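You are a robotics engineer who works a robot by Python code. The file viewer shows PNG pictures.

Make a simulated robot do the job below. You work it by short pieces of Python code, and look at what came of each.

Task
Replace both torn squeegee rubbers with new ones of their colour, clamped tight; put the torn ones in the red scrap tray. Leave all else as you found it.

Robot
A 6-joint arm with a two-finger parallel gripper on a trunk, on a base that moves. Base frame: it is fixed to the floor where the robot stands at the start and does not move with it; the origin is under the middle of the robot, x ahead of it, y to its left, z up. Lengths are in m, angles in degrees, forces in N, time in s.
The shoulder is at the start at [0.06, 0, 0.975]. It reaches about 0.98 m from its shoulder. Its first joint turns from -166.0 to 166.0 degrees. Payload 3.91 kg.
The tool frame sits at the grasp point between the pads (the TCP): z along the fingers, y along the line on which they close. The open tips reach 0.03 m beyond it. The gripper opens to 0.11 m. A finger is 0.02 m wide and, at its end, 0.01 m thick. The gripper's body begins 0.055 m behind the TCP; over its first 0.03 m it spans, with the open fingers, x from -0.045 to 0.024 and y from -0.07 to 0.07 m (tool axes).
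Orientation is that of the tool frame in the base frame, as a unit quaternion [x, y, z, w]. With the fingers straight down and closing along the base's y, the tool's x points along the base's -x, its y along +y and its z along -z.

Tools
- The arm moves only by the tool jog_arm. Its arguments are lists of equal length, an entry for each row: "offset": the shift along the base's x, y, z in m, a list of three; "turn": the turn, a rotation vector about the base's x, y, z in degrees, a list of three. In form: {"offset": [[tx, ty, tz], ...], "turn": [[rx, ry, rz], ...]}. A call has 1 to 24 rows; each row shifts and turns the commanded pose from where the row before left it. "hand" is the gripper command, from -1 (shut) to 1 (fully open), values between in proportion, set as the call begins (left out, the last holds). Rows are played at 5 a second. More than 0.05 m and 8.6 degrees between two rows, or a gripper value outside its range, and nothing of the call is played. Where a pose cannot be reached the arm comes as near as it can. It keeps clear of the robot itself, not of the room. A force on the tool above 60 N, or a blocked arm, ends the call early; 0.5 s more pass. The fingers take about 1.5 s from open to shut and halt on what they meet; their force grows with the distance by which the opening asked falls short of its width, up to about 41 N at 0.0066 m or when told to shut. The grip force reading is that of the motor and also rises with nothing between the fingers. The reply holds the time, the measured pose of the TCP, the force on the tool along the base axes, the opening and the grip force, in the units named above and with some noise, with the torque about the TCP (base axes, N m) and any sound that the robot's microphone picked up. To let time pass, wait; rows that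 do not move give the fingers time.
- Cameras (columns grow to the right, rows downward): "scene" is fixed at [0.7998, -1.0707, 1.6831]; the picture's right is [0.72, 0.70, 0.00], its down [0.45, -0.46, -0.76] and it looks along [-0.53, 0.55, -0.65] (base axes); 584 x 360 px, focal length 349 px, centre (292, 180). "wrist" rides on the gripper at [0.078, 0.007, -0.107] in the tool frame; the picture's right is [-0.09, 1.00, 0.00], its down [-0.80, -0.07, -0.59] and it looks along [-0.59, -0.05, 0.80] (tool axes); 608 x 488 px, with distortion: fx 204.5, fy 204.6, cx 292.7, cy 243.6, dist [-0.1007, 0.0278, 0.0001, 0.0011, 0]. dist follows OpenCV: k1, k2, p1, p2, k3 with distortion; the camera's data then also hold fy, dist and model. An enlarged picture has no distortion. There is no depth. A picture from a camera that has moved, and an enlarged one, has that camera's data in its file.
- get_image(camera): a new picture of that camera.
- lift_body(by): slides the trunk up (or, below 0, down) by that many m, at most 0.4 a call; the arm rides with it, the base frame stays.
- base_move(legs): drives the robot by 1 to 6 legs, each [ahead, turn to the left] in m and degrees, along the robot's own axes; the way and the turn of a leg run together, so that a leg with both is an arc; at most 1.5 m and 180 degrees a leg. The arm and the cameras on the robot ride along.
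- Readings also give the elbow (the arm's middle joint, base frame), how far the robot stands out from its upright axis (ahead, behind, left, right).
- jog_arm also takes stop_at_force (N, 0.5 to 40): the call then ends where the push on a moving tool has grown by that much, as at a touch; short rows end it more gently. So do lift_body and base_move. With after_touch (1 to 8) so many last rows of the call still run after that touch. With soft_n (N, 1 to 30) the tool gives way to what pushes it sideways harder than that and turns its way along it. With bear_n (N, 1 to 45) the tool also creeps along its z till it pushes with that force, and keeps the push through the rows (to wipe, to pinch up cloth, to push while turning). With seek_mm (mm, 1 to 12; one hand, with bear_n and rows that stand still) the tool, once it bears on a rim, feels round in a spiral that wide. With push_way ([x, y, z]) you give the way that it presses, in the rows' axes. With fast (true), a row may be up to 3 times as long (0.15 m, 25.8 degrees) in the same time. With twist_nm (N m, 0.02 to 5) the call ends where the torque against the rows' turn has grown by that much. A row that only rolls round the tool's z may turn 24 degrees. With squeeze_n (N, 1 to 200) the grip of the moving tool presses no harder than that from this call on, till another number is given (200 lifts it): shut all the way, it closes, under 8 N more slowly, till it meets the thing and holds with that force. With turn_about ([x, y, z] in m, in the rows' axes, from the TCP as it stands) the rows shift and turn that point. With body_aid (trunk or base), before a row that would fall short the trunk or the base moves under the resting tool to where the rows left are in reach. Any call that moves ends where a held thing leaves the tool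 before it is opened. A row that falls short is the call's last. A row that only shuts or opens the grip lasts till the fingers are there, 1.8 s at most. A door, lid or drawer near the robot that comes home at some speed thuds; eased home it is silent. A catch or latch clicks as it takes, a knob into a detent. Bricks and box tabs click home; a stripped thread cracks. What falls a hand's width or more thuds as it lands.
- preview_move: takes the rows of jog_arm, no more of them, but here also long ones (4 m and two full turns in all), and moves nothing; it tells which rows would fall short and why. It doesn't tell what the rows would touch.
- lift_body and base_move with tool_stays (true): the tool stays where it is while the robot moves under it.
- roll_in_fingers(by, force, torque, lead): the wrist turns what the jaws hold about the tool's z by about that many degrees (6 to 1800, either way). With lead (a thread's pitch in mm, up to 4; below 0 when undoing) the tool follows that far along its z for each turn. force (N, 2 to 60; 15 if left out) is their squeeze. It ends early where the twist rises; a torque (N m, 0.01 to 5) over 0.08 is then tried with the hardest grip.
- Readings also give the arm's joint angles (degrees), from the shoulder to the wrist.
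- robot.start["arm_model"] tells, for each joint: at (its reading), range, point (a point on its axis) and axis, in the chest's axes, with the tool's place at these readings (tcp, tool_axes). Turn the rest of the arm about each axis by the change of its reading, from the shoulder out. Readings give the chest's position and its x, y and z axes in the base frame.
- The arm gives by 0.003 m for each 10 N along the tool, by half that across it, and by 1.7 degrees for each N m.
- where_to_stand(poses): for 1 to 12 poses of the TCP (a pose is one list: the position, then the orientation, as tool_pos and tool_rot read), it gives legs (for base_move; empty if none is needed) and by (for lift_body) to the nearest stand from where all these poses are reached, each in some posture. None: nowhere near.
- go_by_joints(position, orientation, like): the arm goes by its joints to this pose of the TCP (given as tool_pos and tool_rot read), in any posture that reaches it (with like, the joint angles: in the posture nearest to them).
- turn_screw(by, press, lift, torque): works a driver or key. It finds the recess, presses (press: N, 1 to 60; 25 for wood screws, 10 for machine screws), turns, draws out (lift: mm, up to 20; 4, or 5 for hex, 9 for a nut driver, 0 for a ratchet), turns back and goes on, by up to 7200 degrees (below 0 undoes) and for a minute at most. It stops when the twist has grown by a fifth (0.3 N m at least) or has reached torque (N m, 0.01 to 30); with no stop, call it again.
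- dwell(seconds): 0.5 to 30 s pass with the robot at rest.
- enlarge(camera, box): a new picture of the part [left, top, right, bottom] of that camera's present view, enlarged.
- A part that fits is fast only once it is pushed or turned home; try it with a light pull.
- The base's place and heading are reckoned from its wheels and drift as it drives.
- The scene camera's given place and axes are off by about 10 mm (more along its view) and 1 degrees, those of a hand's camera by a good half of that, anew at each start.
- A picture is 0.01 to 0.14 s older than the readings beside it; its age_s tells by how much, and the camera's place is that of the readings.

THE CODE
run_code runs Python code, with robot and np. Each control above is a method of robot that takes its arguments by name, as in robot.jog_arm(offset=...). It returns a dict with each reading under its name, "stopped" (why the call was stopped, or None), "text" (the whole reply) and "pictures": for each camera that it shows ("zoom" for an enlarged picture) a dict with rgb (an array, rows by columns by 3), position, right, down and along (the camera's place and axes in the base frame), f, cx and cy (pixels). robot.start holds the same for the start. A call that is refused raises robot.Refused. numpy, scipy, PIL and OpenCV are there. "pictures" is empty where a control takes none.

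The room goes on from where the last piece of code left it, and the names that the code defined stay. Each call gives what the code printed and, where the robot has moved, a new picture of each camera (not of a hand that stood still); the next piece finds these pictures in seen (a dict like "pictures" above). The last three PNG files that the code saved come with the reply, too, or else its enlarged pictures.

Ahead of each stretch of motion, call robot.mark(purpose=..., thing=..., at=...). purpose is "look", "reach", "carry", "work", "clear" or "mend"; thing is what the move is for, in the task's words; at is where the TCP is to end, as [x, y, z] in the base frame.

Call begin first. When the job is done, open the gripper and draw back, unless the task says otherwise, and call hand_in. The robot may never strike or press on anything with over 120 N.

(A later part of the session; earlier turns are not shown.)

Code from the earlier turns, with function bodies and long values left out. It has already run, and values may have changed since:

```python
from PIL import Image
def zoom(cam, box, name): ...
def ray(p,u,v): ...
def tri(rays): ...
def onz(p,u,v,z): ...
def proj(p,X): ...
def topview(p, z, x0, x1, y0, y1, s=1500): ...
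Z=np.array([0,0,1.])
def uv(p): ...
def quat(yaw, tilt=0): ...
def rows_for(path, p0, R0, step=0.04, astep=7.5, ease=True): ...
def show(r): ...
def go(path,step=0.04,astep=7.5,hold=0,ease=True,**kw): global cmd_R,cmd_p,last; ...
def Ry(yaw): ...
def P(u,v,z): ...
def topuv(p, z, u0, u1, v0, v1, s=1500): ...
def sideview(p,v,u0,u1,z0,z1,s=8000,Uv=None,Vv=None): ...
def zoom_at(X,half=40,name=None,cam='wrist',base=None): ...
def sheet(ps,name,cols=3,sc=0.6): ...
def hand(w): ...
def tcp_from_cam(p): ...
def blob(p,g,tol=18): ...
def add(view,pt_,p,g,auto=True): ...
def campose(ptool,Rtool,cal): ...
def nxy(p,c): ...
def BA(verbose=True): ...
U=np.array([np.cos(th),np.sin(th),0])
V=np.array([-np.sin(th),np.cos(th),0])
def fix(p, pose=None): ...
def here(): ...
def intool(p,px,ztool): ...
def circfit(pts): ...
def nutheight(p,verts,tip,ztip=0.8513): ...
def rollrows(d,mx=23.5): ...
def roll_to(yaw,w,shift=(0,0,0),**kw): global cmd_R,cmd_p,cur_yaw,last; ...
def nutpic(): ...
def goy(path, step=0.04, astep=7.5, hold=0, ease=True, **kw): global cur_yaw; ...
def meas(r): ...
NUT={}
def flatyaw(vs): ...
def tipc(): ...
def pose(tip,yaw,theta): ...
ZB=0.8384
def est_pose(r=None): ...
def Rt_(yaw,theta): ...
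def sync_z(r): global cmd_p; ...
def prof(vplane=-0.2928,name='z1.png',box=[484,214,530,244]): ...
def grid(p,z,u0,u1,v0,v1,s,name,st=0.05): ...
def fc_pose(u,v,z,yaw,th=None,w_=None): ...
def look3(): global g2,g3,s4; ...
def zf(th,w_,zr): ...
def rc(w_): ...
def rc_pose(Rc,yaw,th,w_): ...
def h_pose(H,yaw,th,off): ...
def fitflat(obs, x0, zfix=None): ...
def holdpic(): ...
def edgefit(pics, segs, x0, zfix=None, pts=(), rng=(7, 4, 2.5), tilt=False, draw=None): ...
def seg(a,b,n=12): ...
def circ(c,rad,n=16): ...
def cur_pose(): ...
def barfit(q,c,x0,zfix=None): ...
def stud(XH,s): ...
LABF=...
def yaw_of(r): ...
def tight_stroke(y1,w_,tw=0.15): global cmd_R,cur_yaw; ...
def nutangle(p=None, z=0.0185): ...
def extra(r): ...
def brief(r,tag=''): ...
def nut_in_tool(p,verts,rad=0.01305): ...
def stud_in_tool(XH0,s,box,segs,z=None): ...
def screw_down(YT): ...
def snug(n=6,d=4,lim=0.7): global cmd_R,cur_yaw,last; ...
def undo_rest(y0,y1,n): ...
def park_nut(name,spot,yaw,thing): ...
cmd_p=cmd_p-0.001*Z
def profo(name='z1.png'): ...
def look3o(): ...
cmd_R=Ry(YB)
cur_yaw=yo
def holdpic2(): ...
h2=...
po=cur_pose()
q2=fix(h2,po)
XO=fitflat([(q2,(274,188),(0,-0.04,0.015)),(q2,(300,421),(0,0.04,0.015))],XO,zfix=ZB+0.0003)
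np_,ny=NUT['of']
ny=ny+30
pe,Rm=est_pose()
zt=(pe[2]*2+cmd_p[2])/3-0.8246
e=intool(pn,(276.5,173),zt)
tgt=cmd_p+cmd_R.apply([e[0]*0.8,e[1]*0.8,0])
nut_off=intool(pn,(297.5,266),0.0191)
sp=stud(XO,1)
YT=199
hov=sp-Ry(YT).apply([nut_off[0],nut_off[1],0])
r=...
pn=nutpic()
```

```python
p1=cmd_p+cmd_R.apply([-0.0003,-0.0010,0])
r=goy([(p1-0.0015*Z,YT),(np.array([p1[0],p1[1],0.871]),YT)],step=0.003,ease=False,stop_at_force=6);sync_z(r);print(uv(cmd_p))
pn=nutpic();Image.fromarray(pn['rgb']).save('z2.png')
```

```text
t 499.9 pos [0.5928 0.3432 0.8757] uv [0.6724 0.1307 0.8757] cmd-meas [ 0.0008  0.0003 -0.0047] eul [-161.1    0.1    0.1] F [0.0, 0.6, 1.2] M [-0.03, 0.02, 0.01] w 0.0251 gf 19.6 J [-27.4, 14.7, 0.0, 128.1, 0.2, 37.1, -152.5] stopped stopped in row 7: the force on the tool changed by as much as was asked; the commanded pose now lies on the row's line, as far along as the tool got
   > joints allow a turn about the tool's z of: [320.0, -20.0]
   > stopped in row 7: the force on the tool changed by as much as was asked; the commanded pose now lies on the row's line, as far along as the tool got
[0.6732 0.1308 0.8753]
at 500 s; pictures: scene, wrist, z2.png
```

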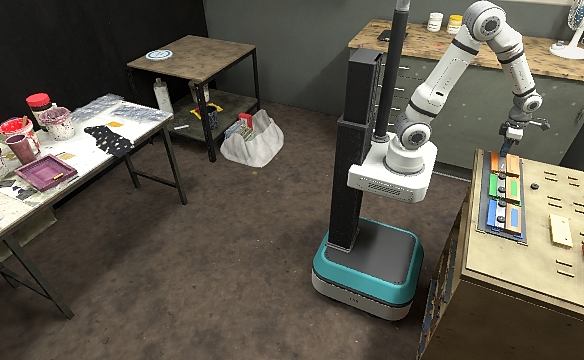

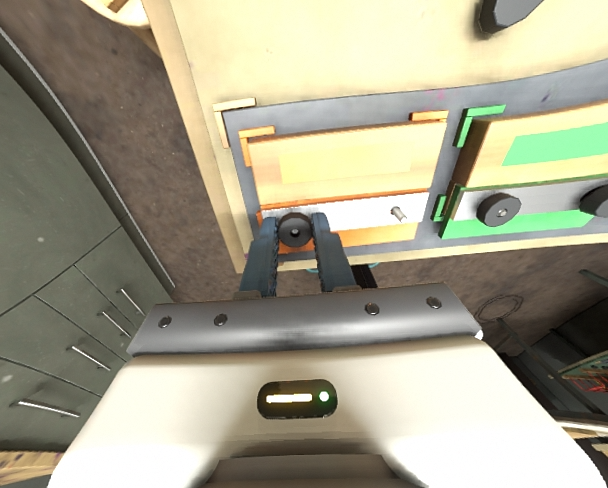

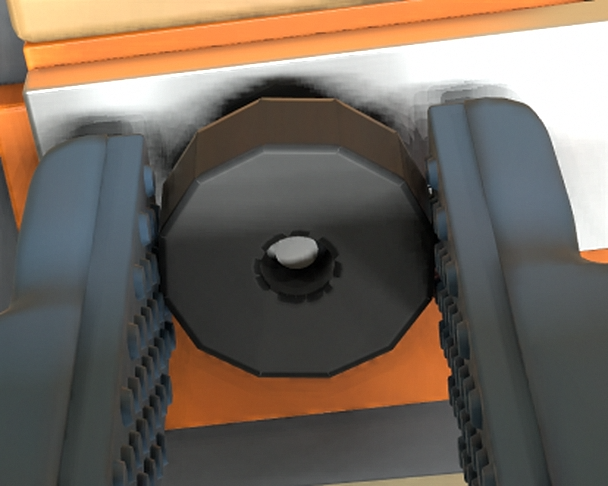

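```python
robot.mark(purpose="work", thing="second thumb nut of the orange squeegee", at=list(cmd_p-0.004*Z))
r=screw_down(YT)
r=snug(min(7,int((cur_yaw+115)/8)),8,0.34)
Image.fromarray(nutpic()['rgb']).save('z2.png')
```

```text
t 500.3 pos [0.5928 0.3432 0.8757] uv [0.6724 0.1307 0.8757] cmd-meas [ 0.0008  0.0003 -0.0012] eul [-161.1    0.1    0.1] F [-0.6, -0.8, 2.8] M [-0.05, 0.01, 0.0] w 0.0251 gf 20.5 J [-27.4, 14.7, 0.0, 128.1, 0.2, 37.1, -152.5] stopped None
   > joints allow a turn about the tool's z of: [320.0, -20.0]
turn to -101.0 t 503.8 uv [0.671  0.1285 0.8739] F [-0.2, 0.2, 0.8] M [0.0, -0.05, -0.01] w 0.0251 gf 19.8 j7 147.5  
back t 507.4 uv [0.6716 0.1295 0.8734] F [-0.2, -0.2, -0.6] M [-0.02, -0.01, 0.01] w 0.0338 gf 0.0 j7 -152.2  
turn to -101.0 t 511.3 uv [0.6718 0.1294 0.8725] F [0.5, -0.7, -0.4] M [0.02, -0.02, 0.03] w 0.0244 gf 22.3 j7 147.8  
back t 515.5 uv [0.6719 0.129  0.8723] F [-0.2, 0.2, -0.6] M [0.01, 0.01, 0.03] w 0.0335 gf 0.1 j7 -152.4  
turn to -101.0 t 519.2 uv [0.6718 0.1288 0.8721] F [-0.1, -0.8, 0.1] M [-0.08, -0.07, -0.03] w 0.0236 gf 11.2 j7 147.4  
back t 523.0 uv [0.6716 0.1287 0.8723] F [-0.5, -0.4, -0.4] M [-0.04, -0.04, 0.02] w 0.0335 gf 0.0 j7 -152.4  
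turn to -101.0 t 527.1 uv [0.6721 0.1288 0.8716] F [-0.3, -0.3, -0.1] M [0.02, 0.04, 0.0] w 0.0247 gf 19.6 j7 147.6  
back t 531.2 uv [0.6723 0.1287 0.8722] F [0.3, -0.3, -0.3] M [-0.02, 0.0, 0.04] w 0.0335 gf 0.0 j7 -152.1  
turn to -41.0 t 534.6 uv [0.6729 0.1283 0.8708] F [0.1, 0.0, 0.0] M [-0.01, -0.01, 0.1] w 0.0247 gf 39.8 j7 87.3  
-49 -48.4 M [0.04, -0.03, 0.11] F [1.1, 1.2, -0.2] w 0.0247 40.3 [] 8.3
-57 -56.7 M [-0.07, -0.03, 0.17] F [1.4, 2.0, 0.3] w 0.0247 40.1 [] 6.9
-65 -64.5 M [0.07, -0.08, 0.17] F [0.6, 1.2, 0.4] w 0.0242 39.7 [] 4.6
-73 -72.8 M [0.05, -0.04, -0.01] F [-0.6, 0.1, -0.1] w 0.0234 36.7 [] -3.4
-81 -80.3 M [0.01, 0.0, 0.28] F [0.7, 0.5, 0.6] w 0.0233 34.7 [] -6.5
-89 -88.4 M [0.02, 0.0, 0.27] F [2.5, 1.9, 1.2] w 0.0232 34.5 [] -7.4
-97 -95.8 M [0.05, -0.03, 0.42] F [1.9, 1.5, 1.7] w 0.0232 34.9 [] -8.0
at 539 s; pictures: scene, wrist, z1.png, z2.png
```

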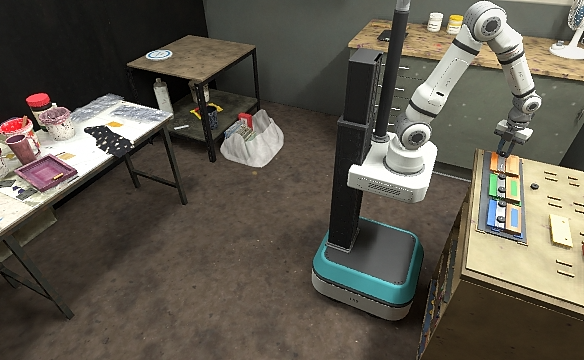

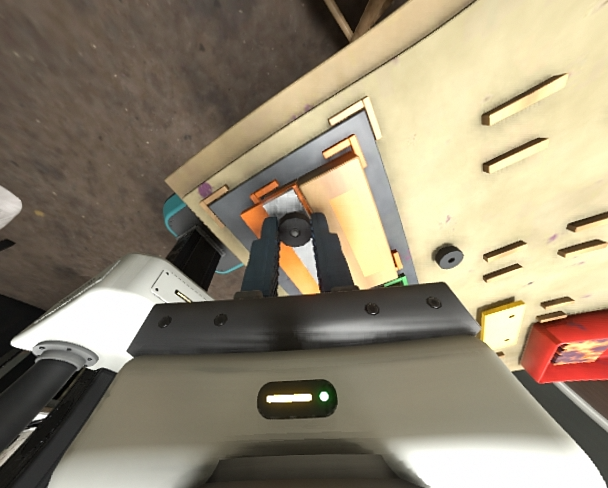

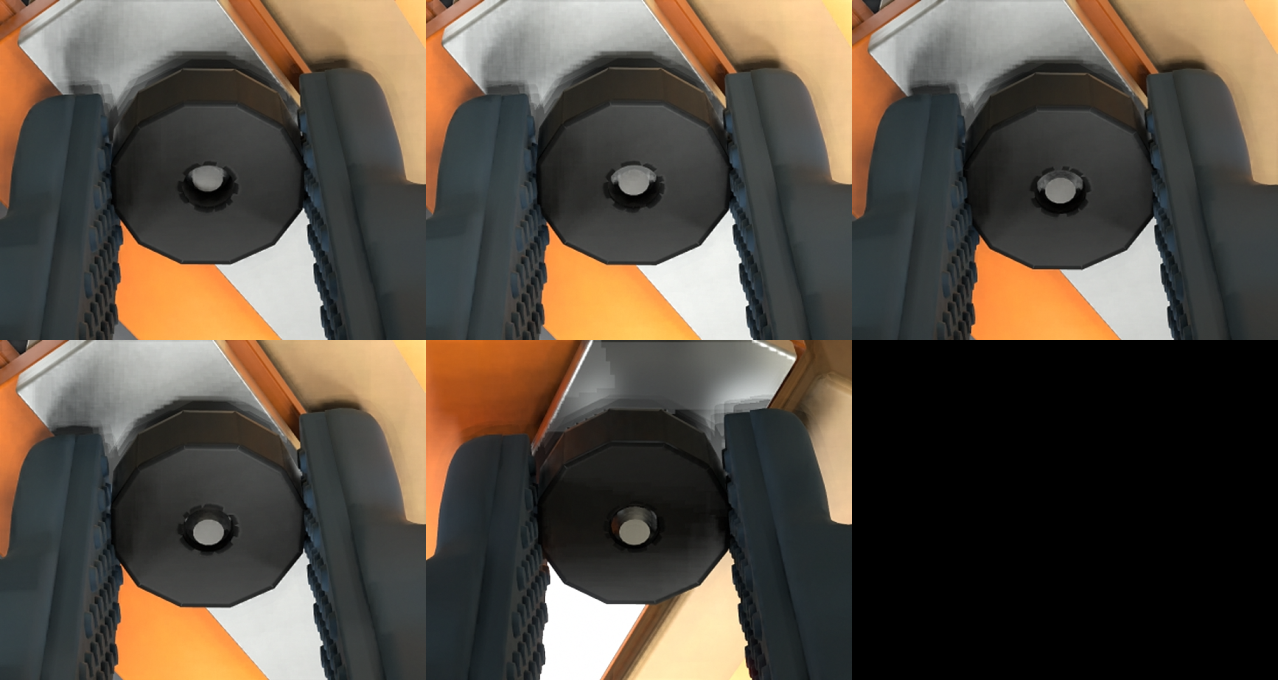

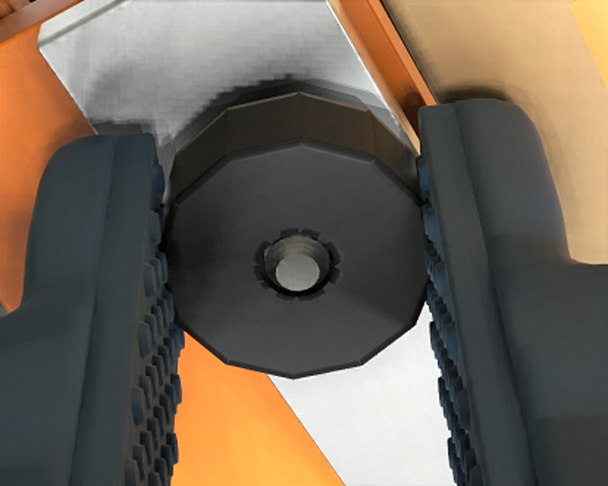

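```python
robot.mark(purpose="clear", thing="second thumb nut of the orange squeegee", at=list(cmd_p+0.03*Z))
r=robot.jog_arm(offset=[[0,0,0]],turn=[[0,0,1]],hand=hand(0.038));cur_yaw+=1;cmd_R=Ry(cur_yaw);last=r;brief(r)
np_,ny=NUT['on'];ny=38.4
robot.mark(purpose="reach", thing="first thumb nut of the orange squeegee", at=list(np_))
r=goy([(cmd_p+0.022*Z,cur_yaw),(cmd_p+0.031*Z+0.018*U-0.018*V,cur_yaw+22),(np_+0.046*Z-0.01*U+0.01*V,ny-8),(np_+0.02*Z,ny)],step=0.027,astep=16,fast=True,hold=1)
pn=nutpic();Image.fromarray(pn['rgb']).save('z1.png')
hl=zoom('wrist',[350,30,608,240],'z2.png')
```

```text
t 539.6 uv [0.6703 0.1293 0.8709] F [-0.1, -0.1, -0.6] M [0.03, -0.02, 0.0] w 0.0379 gf 0.1 j7 142.8  
t 542.4 pos [0.7426 0.255  0.8641] uv [ 0.7852 -0.0016  0.8641] cmd-meas [ 0.0012  0.0021 -0.0001] eul [38.8  0.  -0. ] F [-0.1, -0.6, 0.3] M [-0.01, 0.02, 0.0] w 0.0379 gf 0.1 J [-6.1, 23.6, 0.0, 116.0, 0.0, 40.4, -13.4] stopped None
   > joints allow a turn about the tool's z of: [180.0, -160.0]
at 542 s; pictures: scene, wrist, z1.png, z2.png
```

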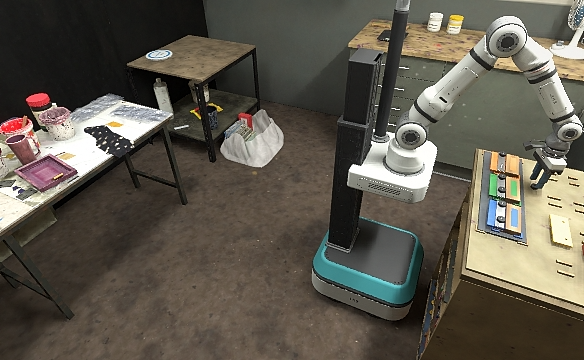

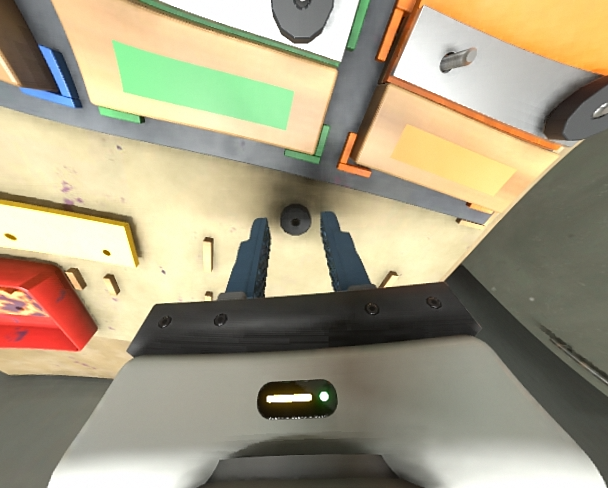

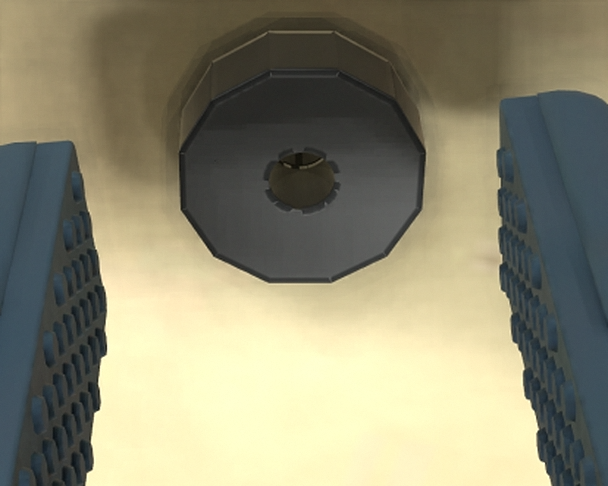

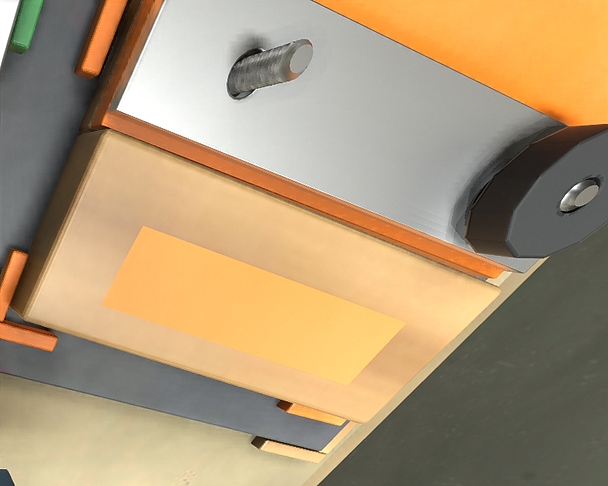

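```python
po=cur_pose();q2=fix(hl,po)
XO=fitflat([(q2,(143,226),(0.0312,-0.045,0)),(q2,(103,304),(0.0511,-0.045,0)),(q2,(406,323),(0.0312,0.045,0)),(q2,(349,384),(0.0511,0.045,0)),(q2,(301,58),(0,-0.04,0.015)),(q2,(586,195),(0,0.04,0.015))],XO)
pe,Rm=est_pose();zt=(pe[2]*2+cmd_p[2])/3-0.8246
e=intool(pn,(302,181),zt);print(e)
tgt=cmd_p+cmd_R.apply([e[0]*0.85,e[1]*0.85,0]);tgt[2]=cmd_p[2]-(zt-0.0195)
r=goy([(tgt,ny)],step=0.01)
r=robot.jog_arm(offset=[[0,0,0]],turn=[[0,0,0]],hand=hand(0.0212));last=r;show(r)
pn=nutpic();Image.fromarray(pn['rgb']).save('z2.png');print(nutangle(pn,0.0195))
```

```text
fit uv [0.6719 0.092  0.8377] yaw-YAW -1.77 rms px 0.81
[-0.0027  0.0007  0.0397]
t 543.5 pos [0.7448 0.258  0.8434] uv [0.7882 0.0005 0.8434] cmd-meas [0.0005 0.001  0.0004] eul [38.8 -0.1  0. ] F [-0.1, 0.3, -0.1] M [0.0, 0.0, -0.01] w 0.0379 gf 0.0 J [-6.3, 25.8, 0.0, 116.5, 0.0, 37.6, -13.1] stopped None
   > joints allow a turn about the tool's z of: [180.0, -160.0]
t 544.4 pos [0.745  0.2581 0.8439] uv [0.7884 0.0005 0.8439] cmd-meas [ 0.0003  0.0009 -0.0001] eul [38.8  0.  -0. ] F [0.4, 0.1, 0.4] M [0.0, 0.0, -0.03] w 0.0237 gf 11.9 J [-6.3, 25.8, 0.0, 116.4, -0.1, 37.7, -13.1] stopped None
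   > mean force: [-0.13, 0.15, 0.24]
   > joints allow a turn about the tool's z of: [180.0, -160.0]
(np.float64(7.0), array([-0.0011,  0.0001]), np.float64(1.6))
at 544 s; pictures: scene, wrist, z2.png
```

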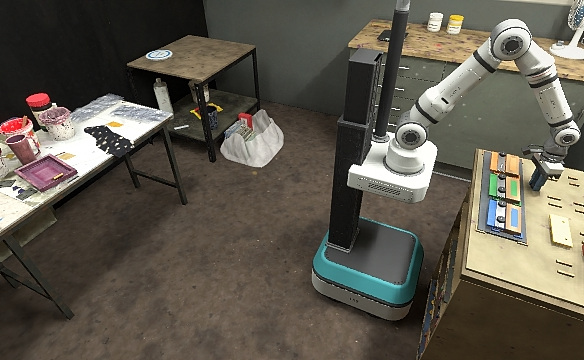

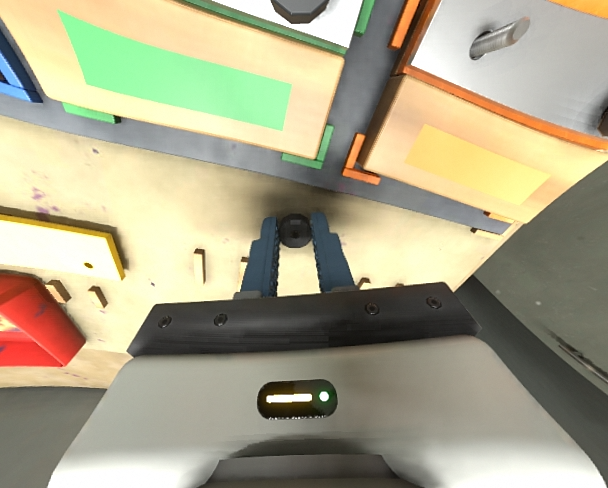

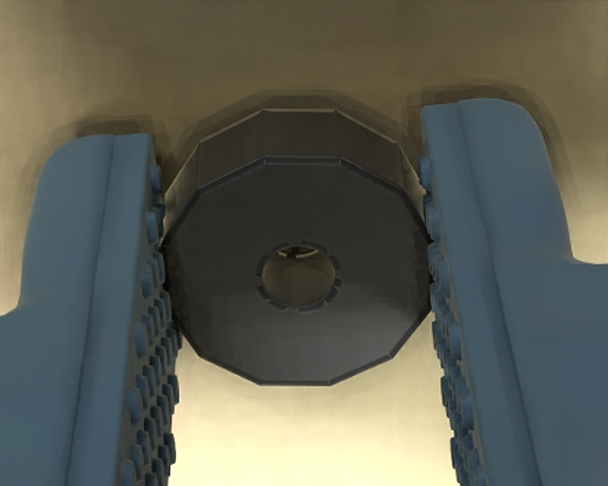

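```python
nut_off=intool(pn,(298.5,277),0.0191);print(nut_off)
sp=stud(XO,-1);YT=190
hov=sp-Ry(YT).apply([nut_off[0],nut_off[1],0]);hov[2]=0.8905
robot.mark(purpose="carry", thing="first thumb nut of the orange squeegee", at=list(hov-0.016*Z))
r=goy([(cmd_p+0.025*Z,ny),(cmd_p+0.057*Z-0.02*U+0.01*V,ny+35),(hov+0.014*Z+0.008*U-0.003*V,YT-6),(hov+0.008*Z,YT),(hov,YT)],step=0.022,astep=15,fast=True,hold=1)
d,xh=stud_in_tool(XO,-1,[140,100,360,276],LABF)
pn=nutpic();Image.fromarray(pn['rgb']).save('z2.png')
```

```text
[-0.0007  0.0001  0.0191]
t 547.7 pos [0.6163 0.266  0.89  ] uv [0.6694 0.05   0.89  ] cmd-meas [0.0013 0.0025 0.0005] eul [-170.    -0.1   -0.1] F [-0.1, 0.8, -0.4] M [0.02, -0.01, -0.01] w 0.0237 gf 12.8 J [-16.3, 9.3, 0.0, 132.8, -0.2, 37.8, -154.3] stopped None
   > joints allow a turn about the tool's z of: [320.0, -10.0]
uv [0.6733 0.0918 0.8398] yaw-YAW -1.84 tilt [] n 49 med px 0.1
stud in tool [0.0006 0.     0.0352] nut [-0.0007  0.0001  0.0191] cmd-meas [ 0.0021 -0.0025 -0.0008]
at 548 s; pictures: scene, wrist, z1.png, z2.png
```

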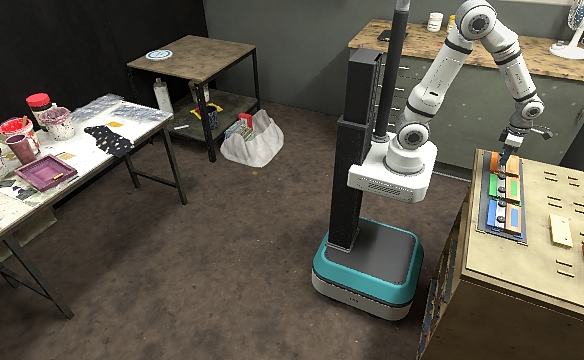

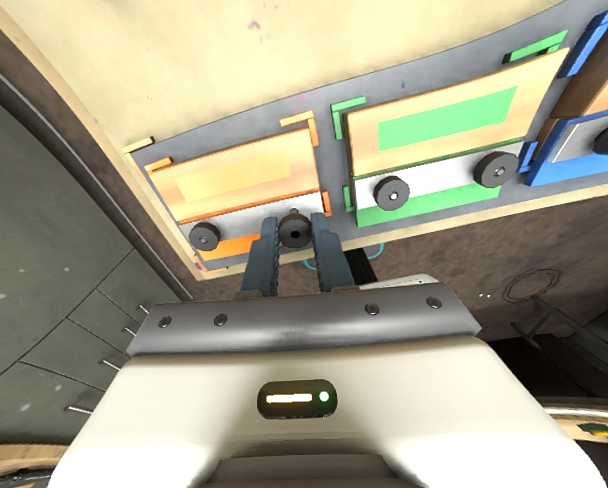

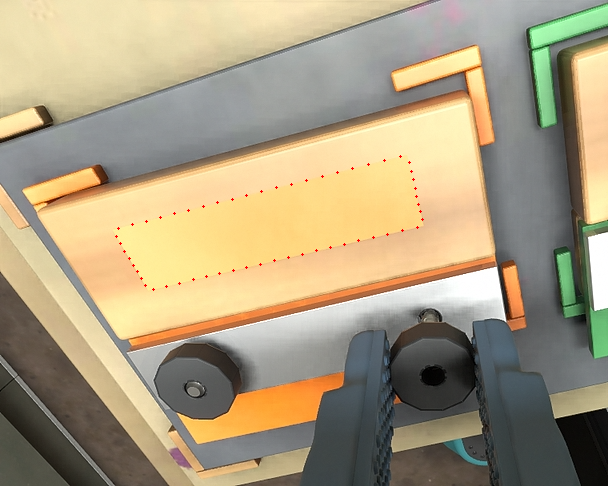

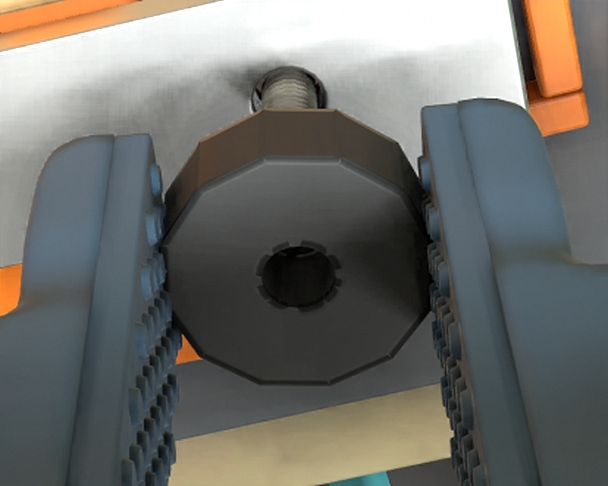

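```python
p1=cmd_p+cmd_R.apply([0.0011,0.0001,0])
r=goy([(p1-0.0012*Z,YT),(np.array([p1[0],p1[1],0.871]),YT)],step=0.003,ease=False,stop_at_force=6);sync_z(r);print(uv(cmd_p))
pn=nutpic();Image.fromarray(pn['rgb']).save('z2.png')
```

```text
t 549.7 pos [0.618  0.2654 0.8756] uv [0.6708 0.0489 0.8756] cmd-meas [ 0.0007  0.0032 -0.0046] eul [-170.    0.   -0.] F [0.3, 0.4, 0.6] M [0.03, 0.01, 0.01] w 0.0237 gf 12.2 J [-16.3, 11.2, 0.0, 133.3, -0.1, 35.4, -154.3] stopped stopped in row 7: the force on the tool changed by as much as was asked; the commanded pose now lies on the row's line, as far along as the tool got
   > joints allow a turn about the tool's z of: [320.0, -10.0]
   > stopped in row 7: the force on the tool changed by as much as was asked; the commanded pose now lies on the row's line, as far along as the tool got
[0.6725 0.0517 0.8761]
at 550 s; pictures: scene, wrist, z2.png
```

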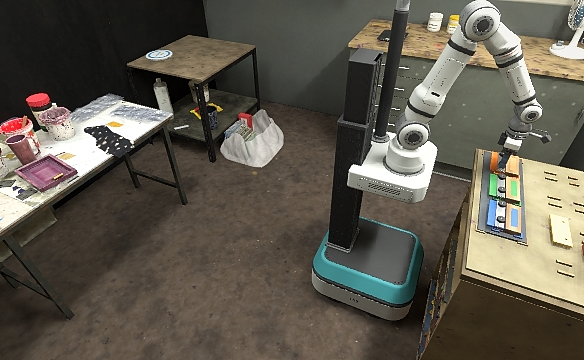

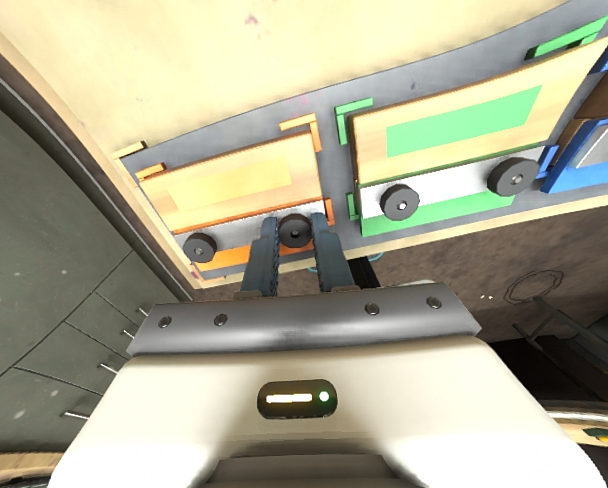

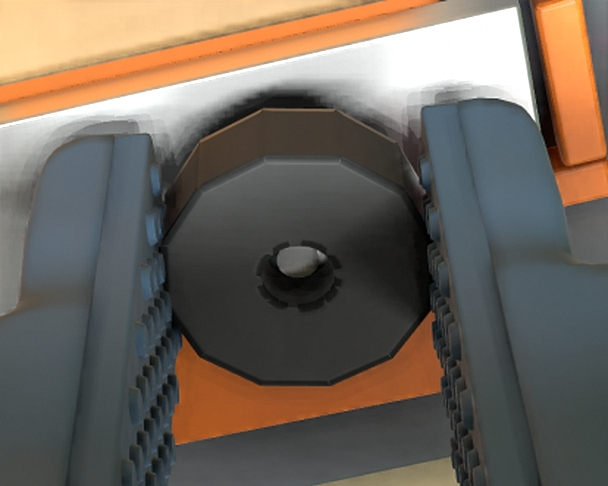

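```python
robot.mark(purpose="work", thing="first thumb nut of the orange squeegee", at=list(cmd_p-0.004*Z))
r=screw_down(YT)
r=snug(min(8,int((cur_yaw+126)/8)),8,0.36)
Image.fromarray(nutpic()['rgb']).save('z2.png')
```

```text
t 550.1 pos [0.6179 0.2655 0.8756] uv [0.6707 0.049  0.8756] cmd-meas [ 0.0008  0.0031 -0.0003] eul [-170.    0.   -0.] F [1.1, -1.6, 3.9] M [-0.05, 0.02, -0.01] w 0.0237 gf 11.7 J [-16.3, 11.2, 0.0, 133.3, -0.2, 35.4, -154.2] stopped None
   > joints allow a turn about the tool's z of: [320.0, -10.0]
turn to -110.0 t 554.3 uv [0.6718 0.0491 0.8755] F [-0.7, 0.0, 3.4] M [0.02, -0.02, 0.0] w 0.0237 gf 12.1 j7 145.2  
back t 558.3 uv [0.6704 0.0486 0.873 ] F [-0.3, 0.0, -0.6] M [0.01, -0.02, 0.01] w 0.0337 gf 0.1 j7 -154.4  
turn to -110.0 t 562.0 uv [0.6715 0.0491 0.8723] F [-0.5, -1.1, 0.1] M [0.04, -0.04, 0.01] w 0.0248 gf 19.6 j7 145.5  
back t 565.7 uv [0.6709 0.0501 0.8722] F [0.7, 0.3, 0.4] M [-0.01, -0.01, 0.01] w 0.0337 gf 0.0 j7 -154.3  
turn to -110.0 t 569.7 uv [0.6711 0.0502 0.8721] F [-0.7, -0.3, -0.8] M [0.04, -0.01, -0.02] w 0.0248 gf 19.3 j7 145.8  
back t 573.5 uv [0.6694 0.0494 0.8708] F [0.5, 1.1, -0.2] M [0.03, -0.01, -0.04] w 0.0338 gf 0.0 j7 -154.6  
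turn to -110.0 t 577.9 uv [0.6711 0.0502 0.8707] F [0.3, 0.4, 0.3] M [-0.04, -0.01, 0.01] w 0.0235 gf 11.2 j7 145.9  
back t 581.9 uv [0.6709 0.0502 0.8708] F [-0.3, -0.2, -0.1] M [0.0, 0.0, 0.0] w 0.0335 gf 0.0 j7 -154.5  
turn to -50.0 t 585.1 uv [0.6707 0.05   0.8707] F [-0.8, 0.7, -0.3] M [-0.08, -0.02, 0.04] w 0.0248 gf 32.8 j7 85.3  
-58 -57.9 M [-0.07, 0.05, 0.1] F [-0.4, -0.2, -0.3] w 0.0248 32.7 [] 5.9
-66 -65.3 M [-0.04, 0.05, 0.15] F [-2.0, -1.9, -0.5] w 0.0248 33.0 [] 6.0
-74 -73.6 M [-0.08, -0.01, 0.27] F [-0.7, -1.8, -0.9] w 0.0248 32.6 [] 5.7
-82 -81.4 M [-0.02, 0.01, 0.31] F [-0.1, 0.6, -0.4] w 0.0248 32.8 [] 5.9
-90 -89.2 M [0.04, 0.01, 0.32] F [-0.4, -0.8, 0.2] w 0.0248 33.6 [] 5.4
-98 -97.4 M [0.0, 0.06, 0.3] F [-2.1, 0.7, 0.0] w 0.0248 33.4 [] -2.4
-106 -105.8 M [-0.08, 0.02, 0.08] F [-1.2, -1.1, -0.4] w 0.0244 40.1 [] -10.5
-114 -114.1 M [0.02, -0.08, -0.07] F [0.0, -0.8, -0.3] w 0.0234 36.2 [] 11.0
at 591 s; pictures: scene, wrist, z1.png, z2.png
```

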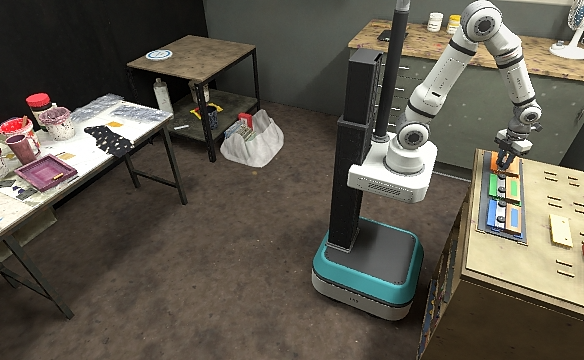

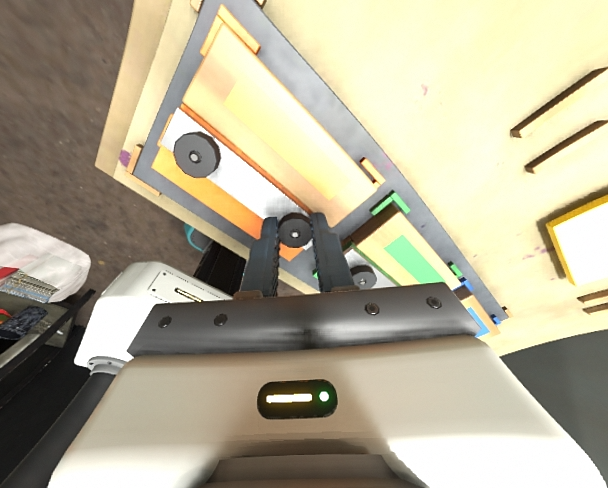

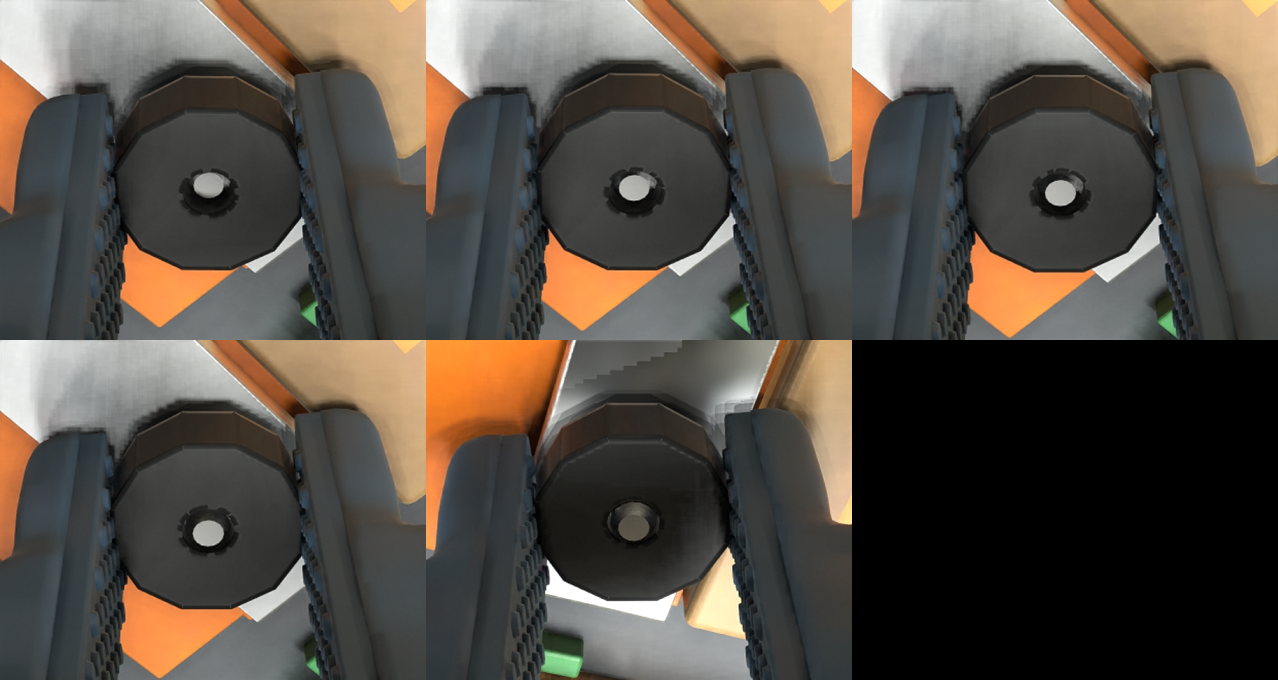

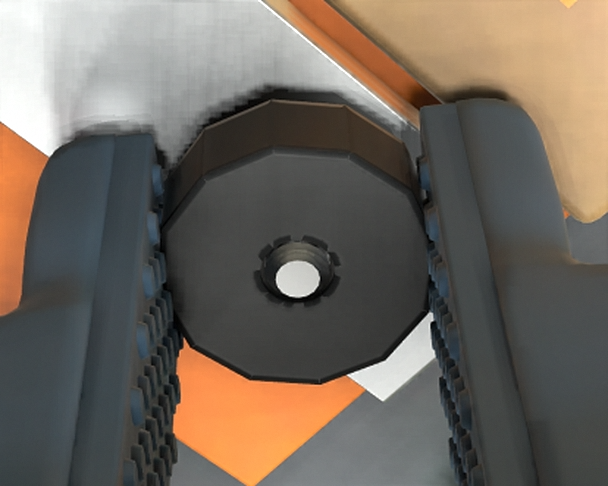

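```python
r=snug(3,5,0.36)
Image.fromarray(nutpic()['rgb']).save('z2.png')
```

```text
-119 -118.3 M [0.03, -0.01, 0.4] F [-0.9, -2.0, -0.2] w 0.0232 35.6 [] 7.5
at 591 s; pictures: scene, wrist, z2.png
```

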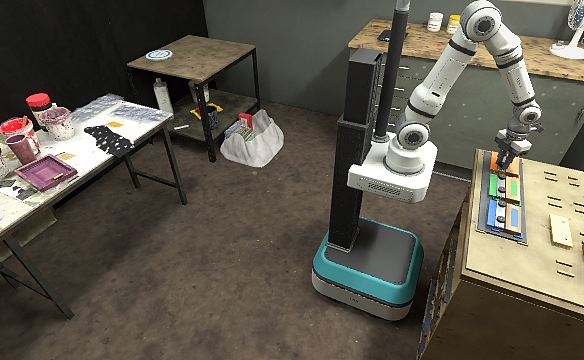

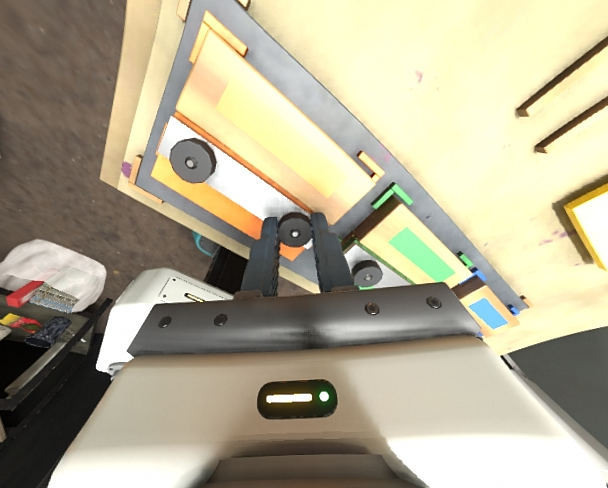

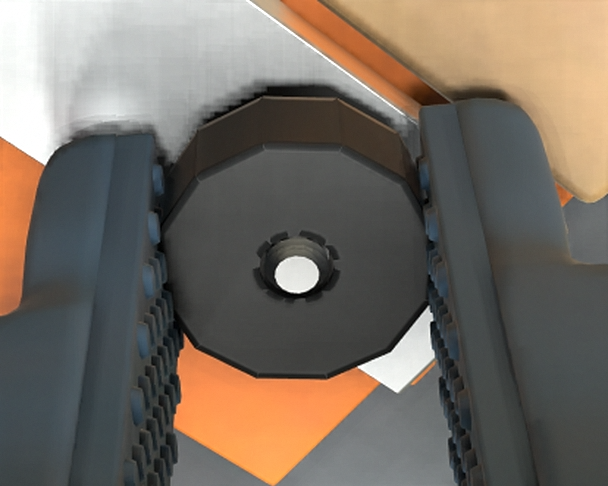

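```python
end=P(0.67,0.0,1.02)
robot.mark(purpose="clear", thing="the squeegees", at=list(end))
r=robot.jog_arm(offset=[[0,0,0]],turn=[[0,0,1]],hand=hand(0.04));cur_yaw+=1;cmd_R=Ry(cur_yaw);last=r;brief(r)
r=goy([(cmd_p+0.03*Z,cur_yaw)],step=0.025)
r=goy([(end,cur_yaw+8)],step=0.04,hand=1)
zoom('scene',[470,140,545,255],'z1.png')
zoom('scene',[480,192,536,244],'z2.png')
zoom('scene',[480,144,536,196],'z3.png');
```

```text
t 592.2 uv [0.6708 0.0513 0.8732] F [0.1, 0.1, -0.1] M [-0.02, 0.0, -0.03] w 0.0404 gf 0.0 j7 153.3  
t 593.4 pos [0.6187 0.2665 0.9015] uv [0.6718 0.0497 0.9015] cmd-meas [-0.      0.0021  0.0002] eul [-117.9    0.1   -0.1] F [0.1, -0.2, 0.5] M [-0.02, 0.0, -0.01] w 0.0404 gf 0.1 J [-16.2, 8.2, 0.0, 131.9, 0.2, 40.0, 153.3] stopped None
   > joints allow a turn about the tool's z of: [20.0, -320.0]
t 595.4 pos [0.6311 0.2188 1.0188] uv [0.668  0.0006 1.0188] cmd-meas [0.0021 0.0001 0.0012] eul [-110.    -0.1   -0.2] F [1.1, 0.0, 0.2] M [-0.02, 0.01, -0.01] w 0.1104 gf 0.1 J [-8.5, -4.3, 0.0, 124.4, -0.2, 59.9, 137.8] stopped None
   > joints allow a turn about the tool's z of: [30.0, -310.0]
at 595 s; pictures: scene, wrist, z1.png, z2.png, z3.png
```

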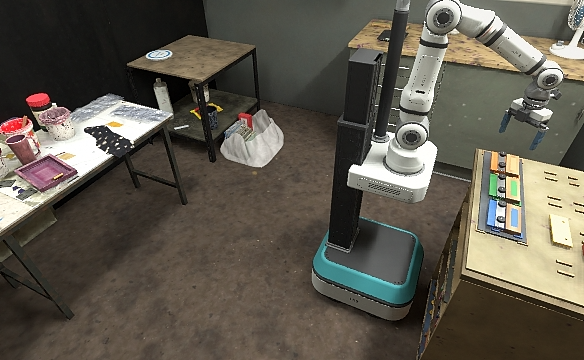

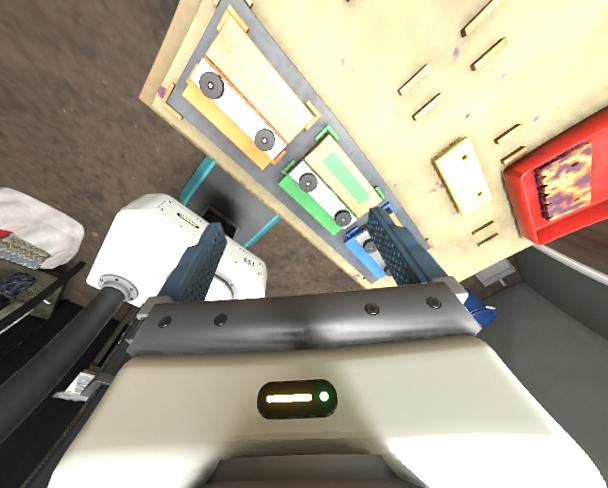

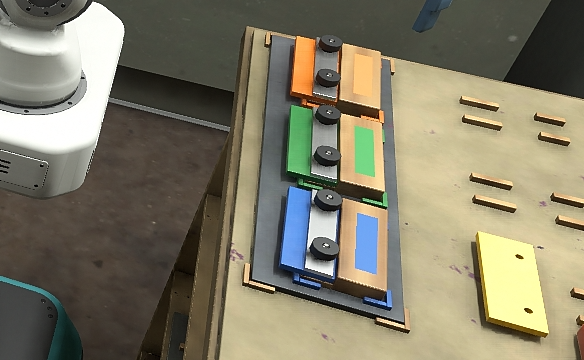

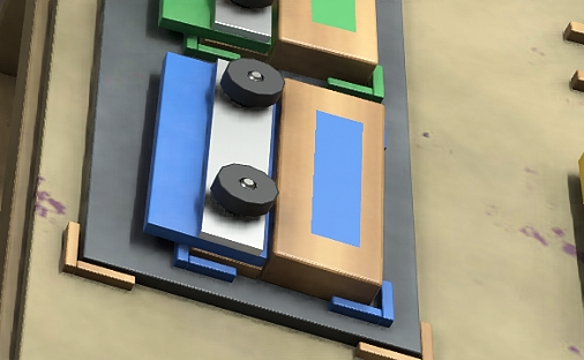

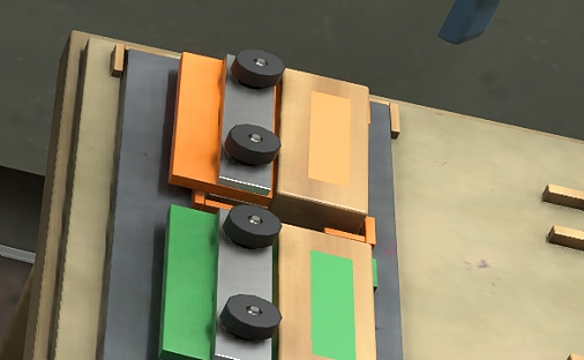

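```python
from PIL import Image
r = robot.get_image(camera='scene')
Image.fromarray(r['pictures']['scene']['rgb']).resize((1168,720)).save('final_scene.png')
r2 = robot.get_image(camera='wrist')
Image.fromarray(r2['pictures']['wrist']['rgb']).resize((1216,976)).save('final_wrist.png')
print(r2['text'])
```

```text
taken
at 595 s; pictures: final_scene.png, final_wrist.png
```

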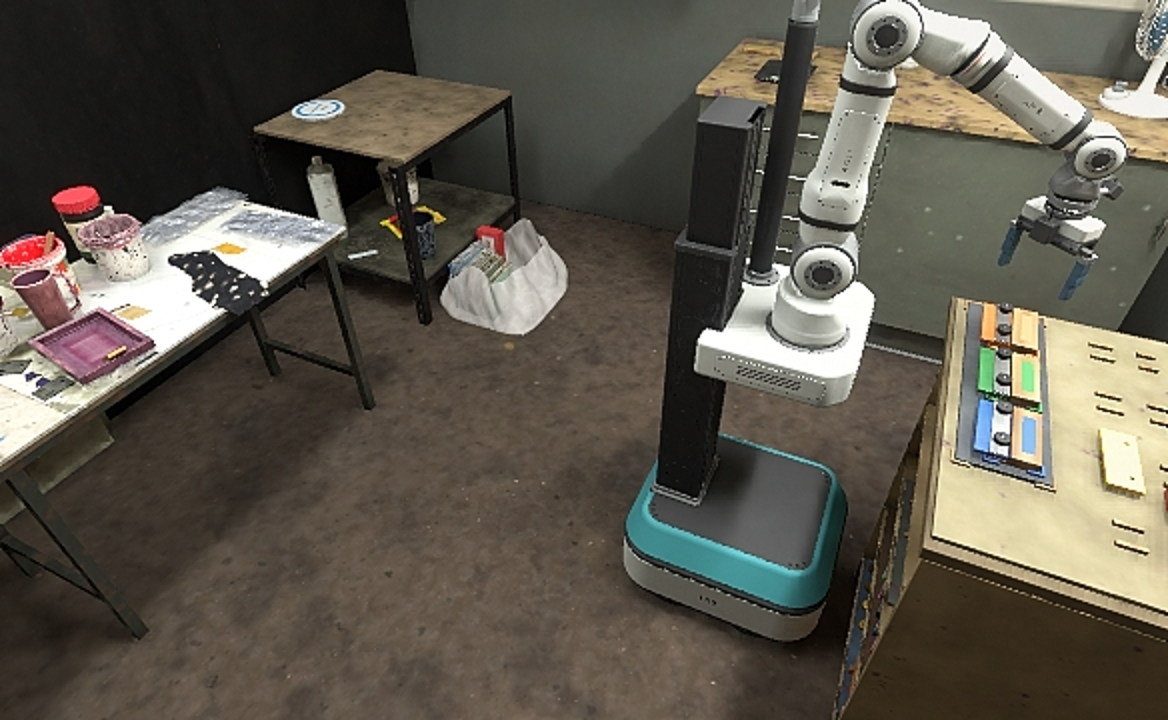

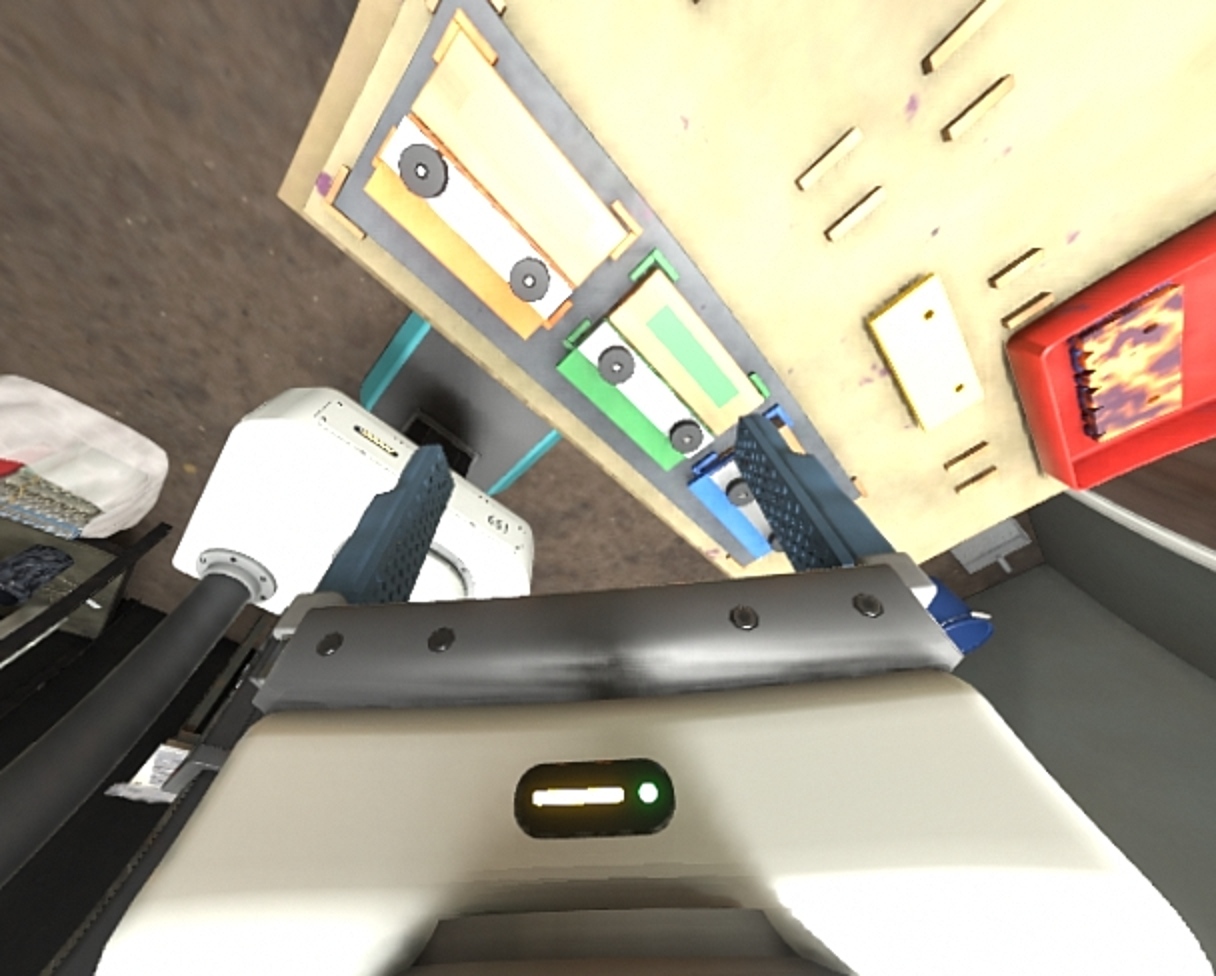

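Request:
hand_in()

```text
Handed in.
```

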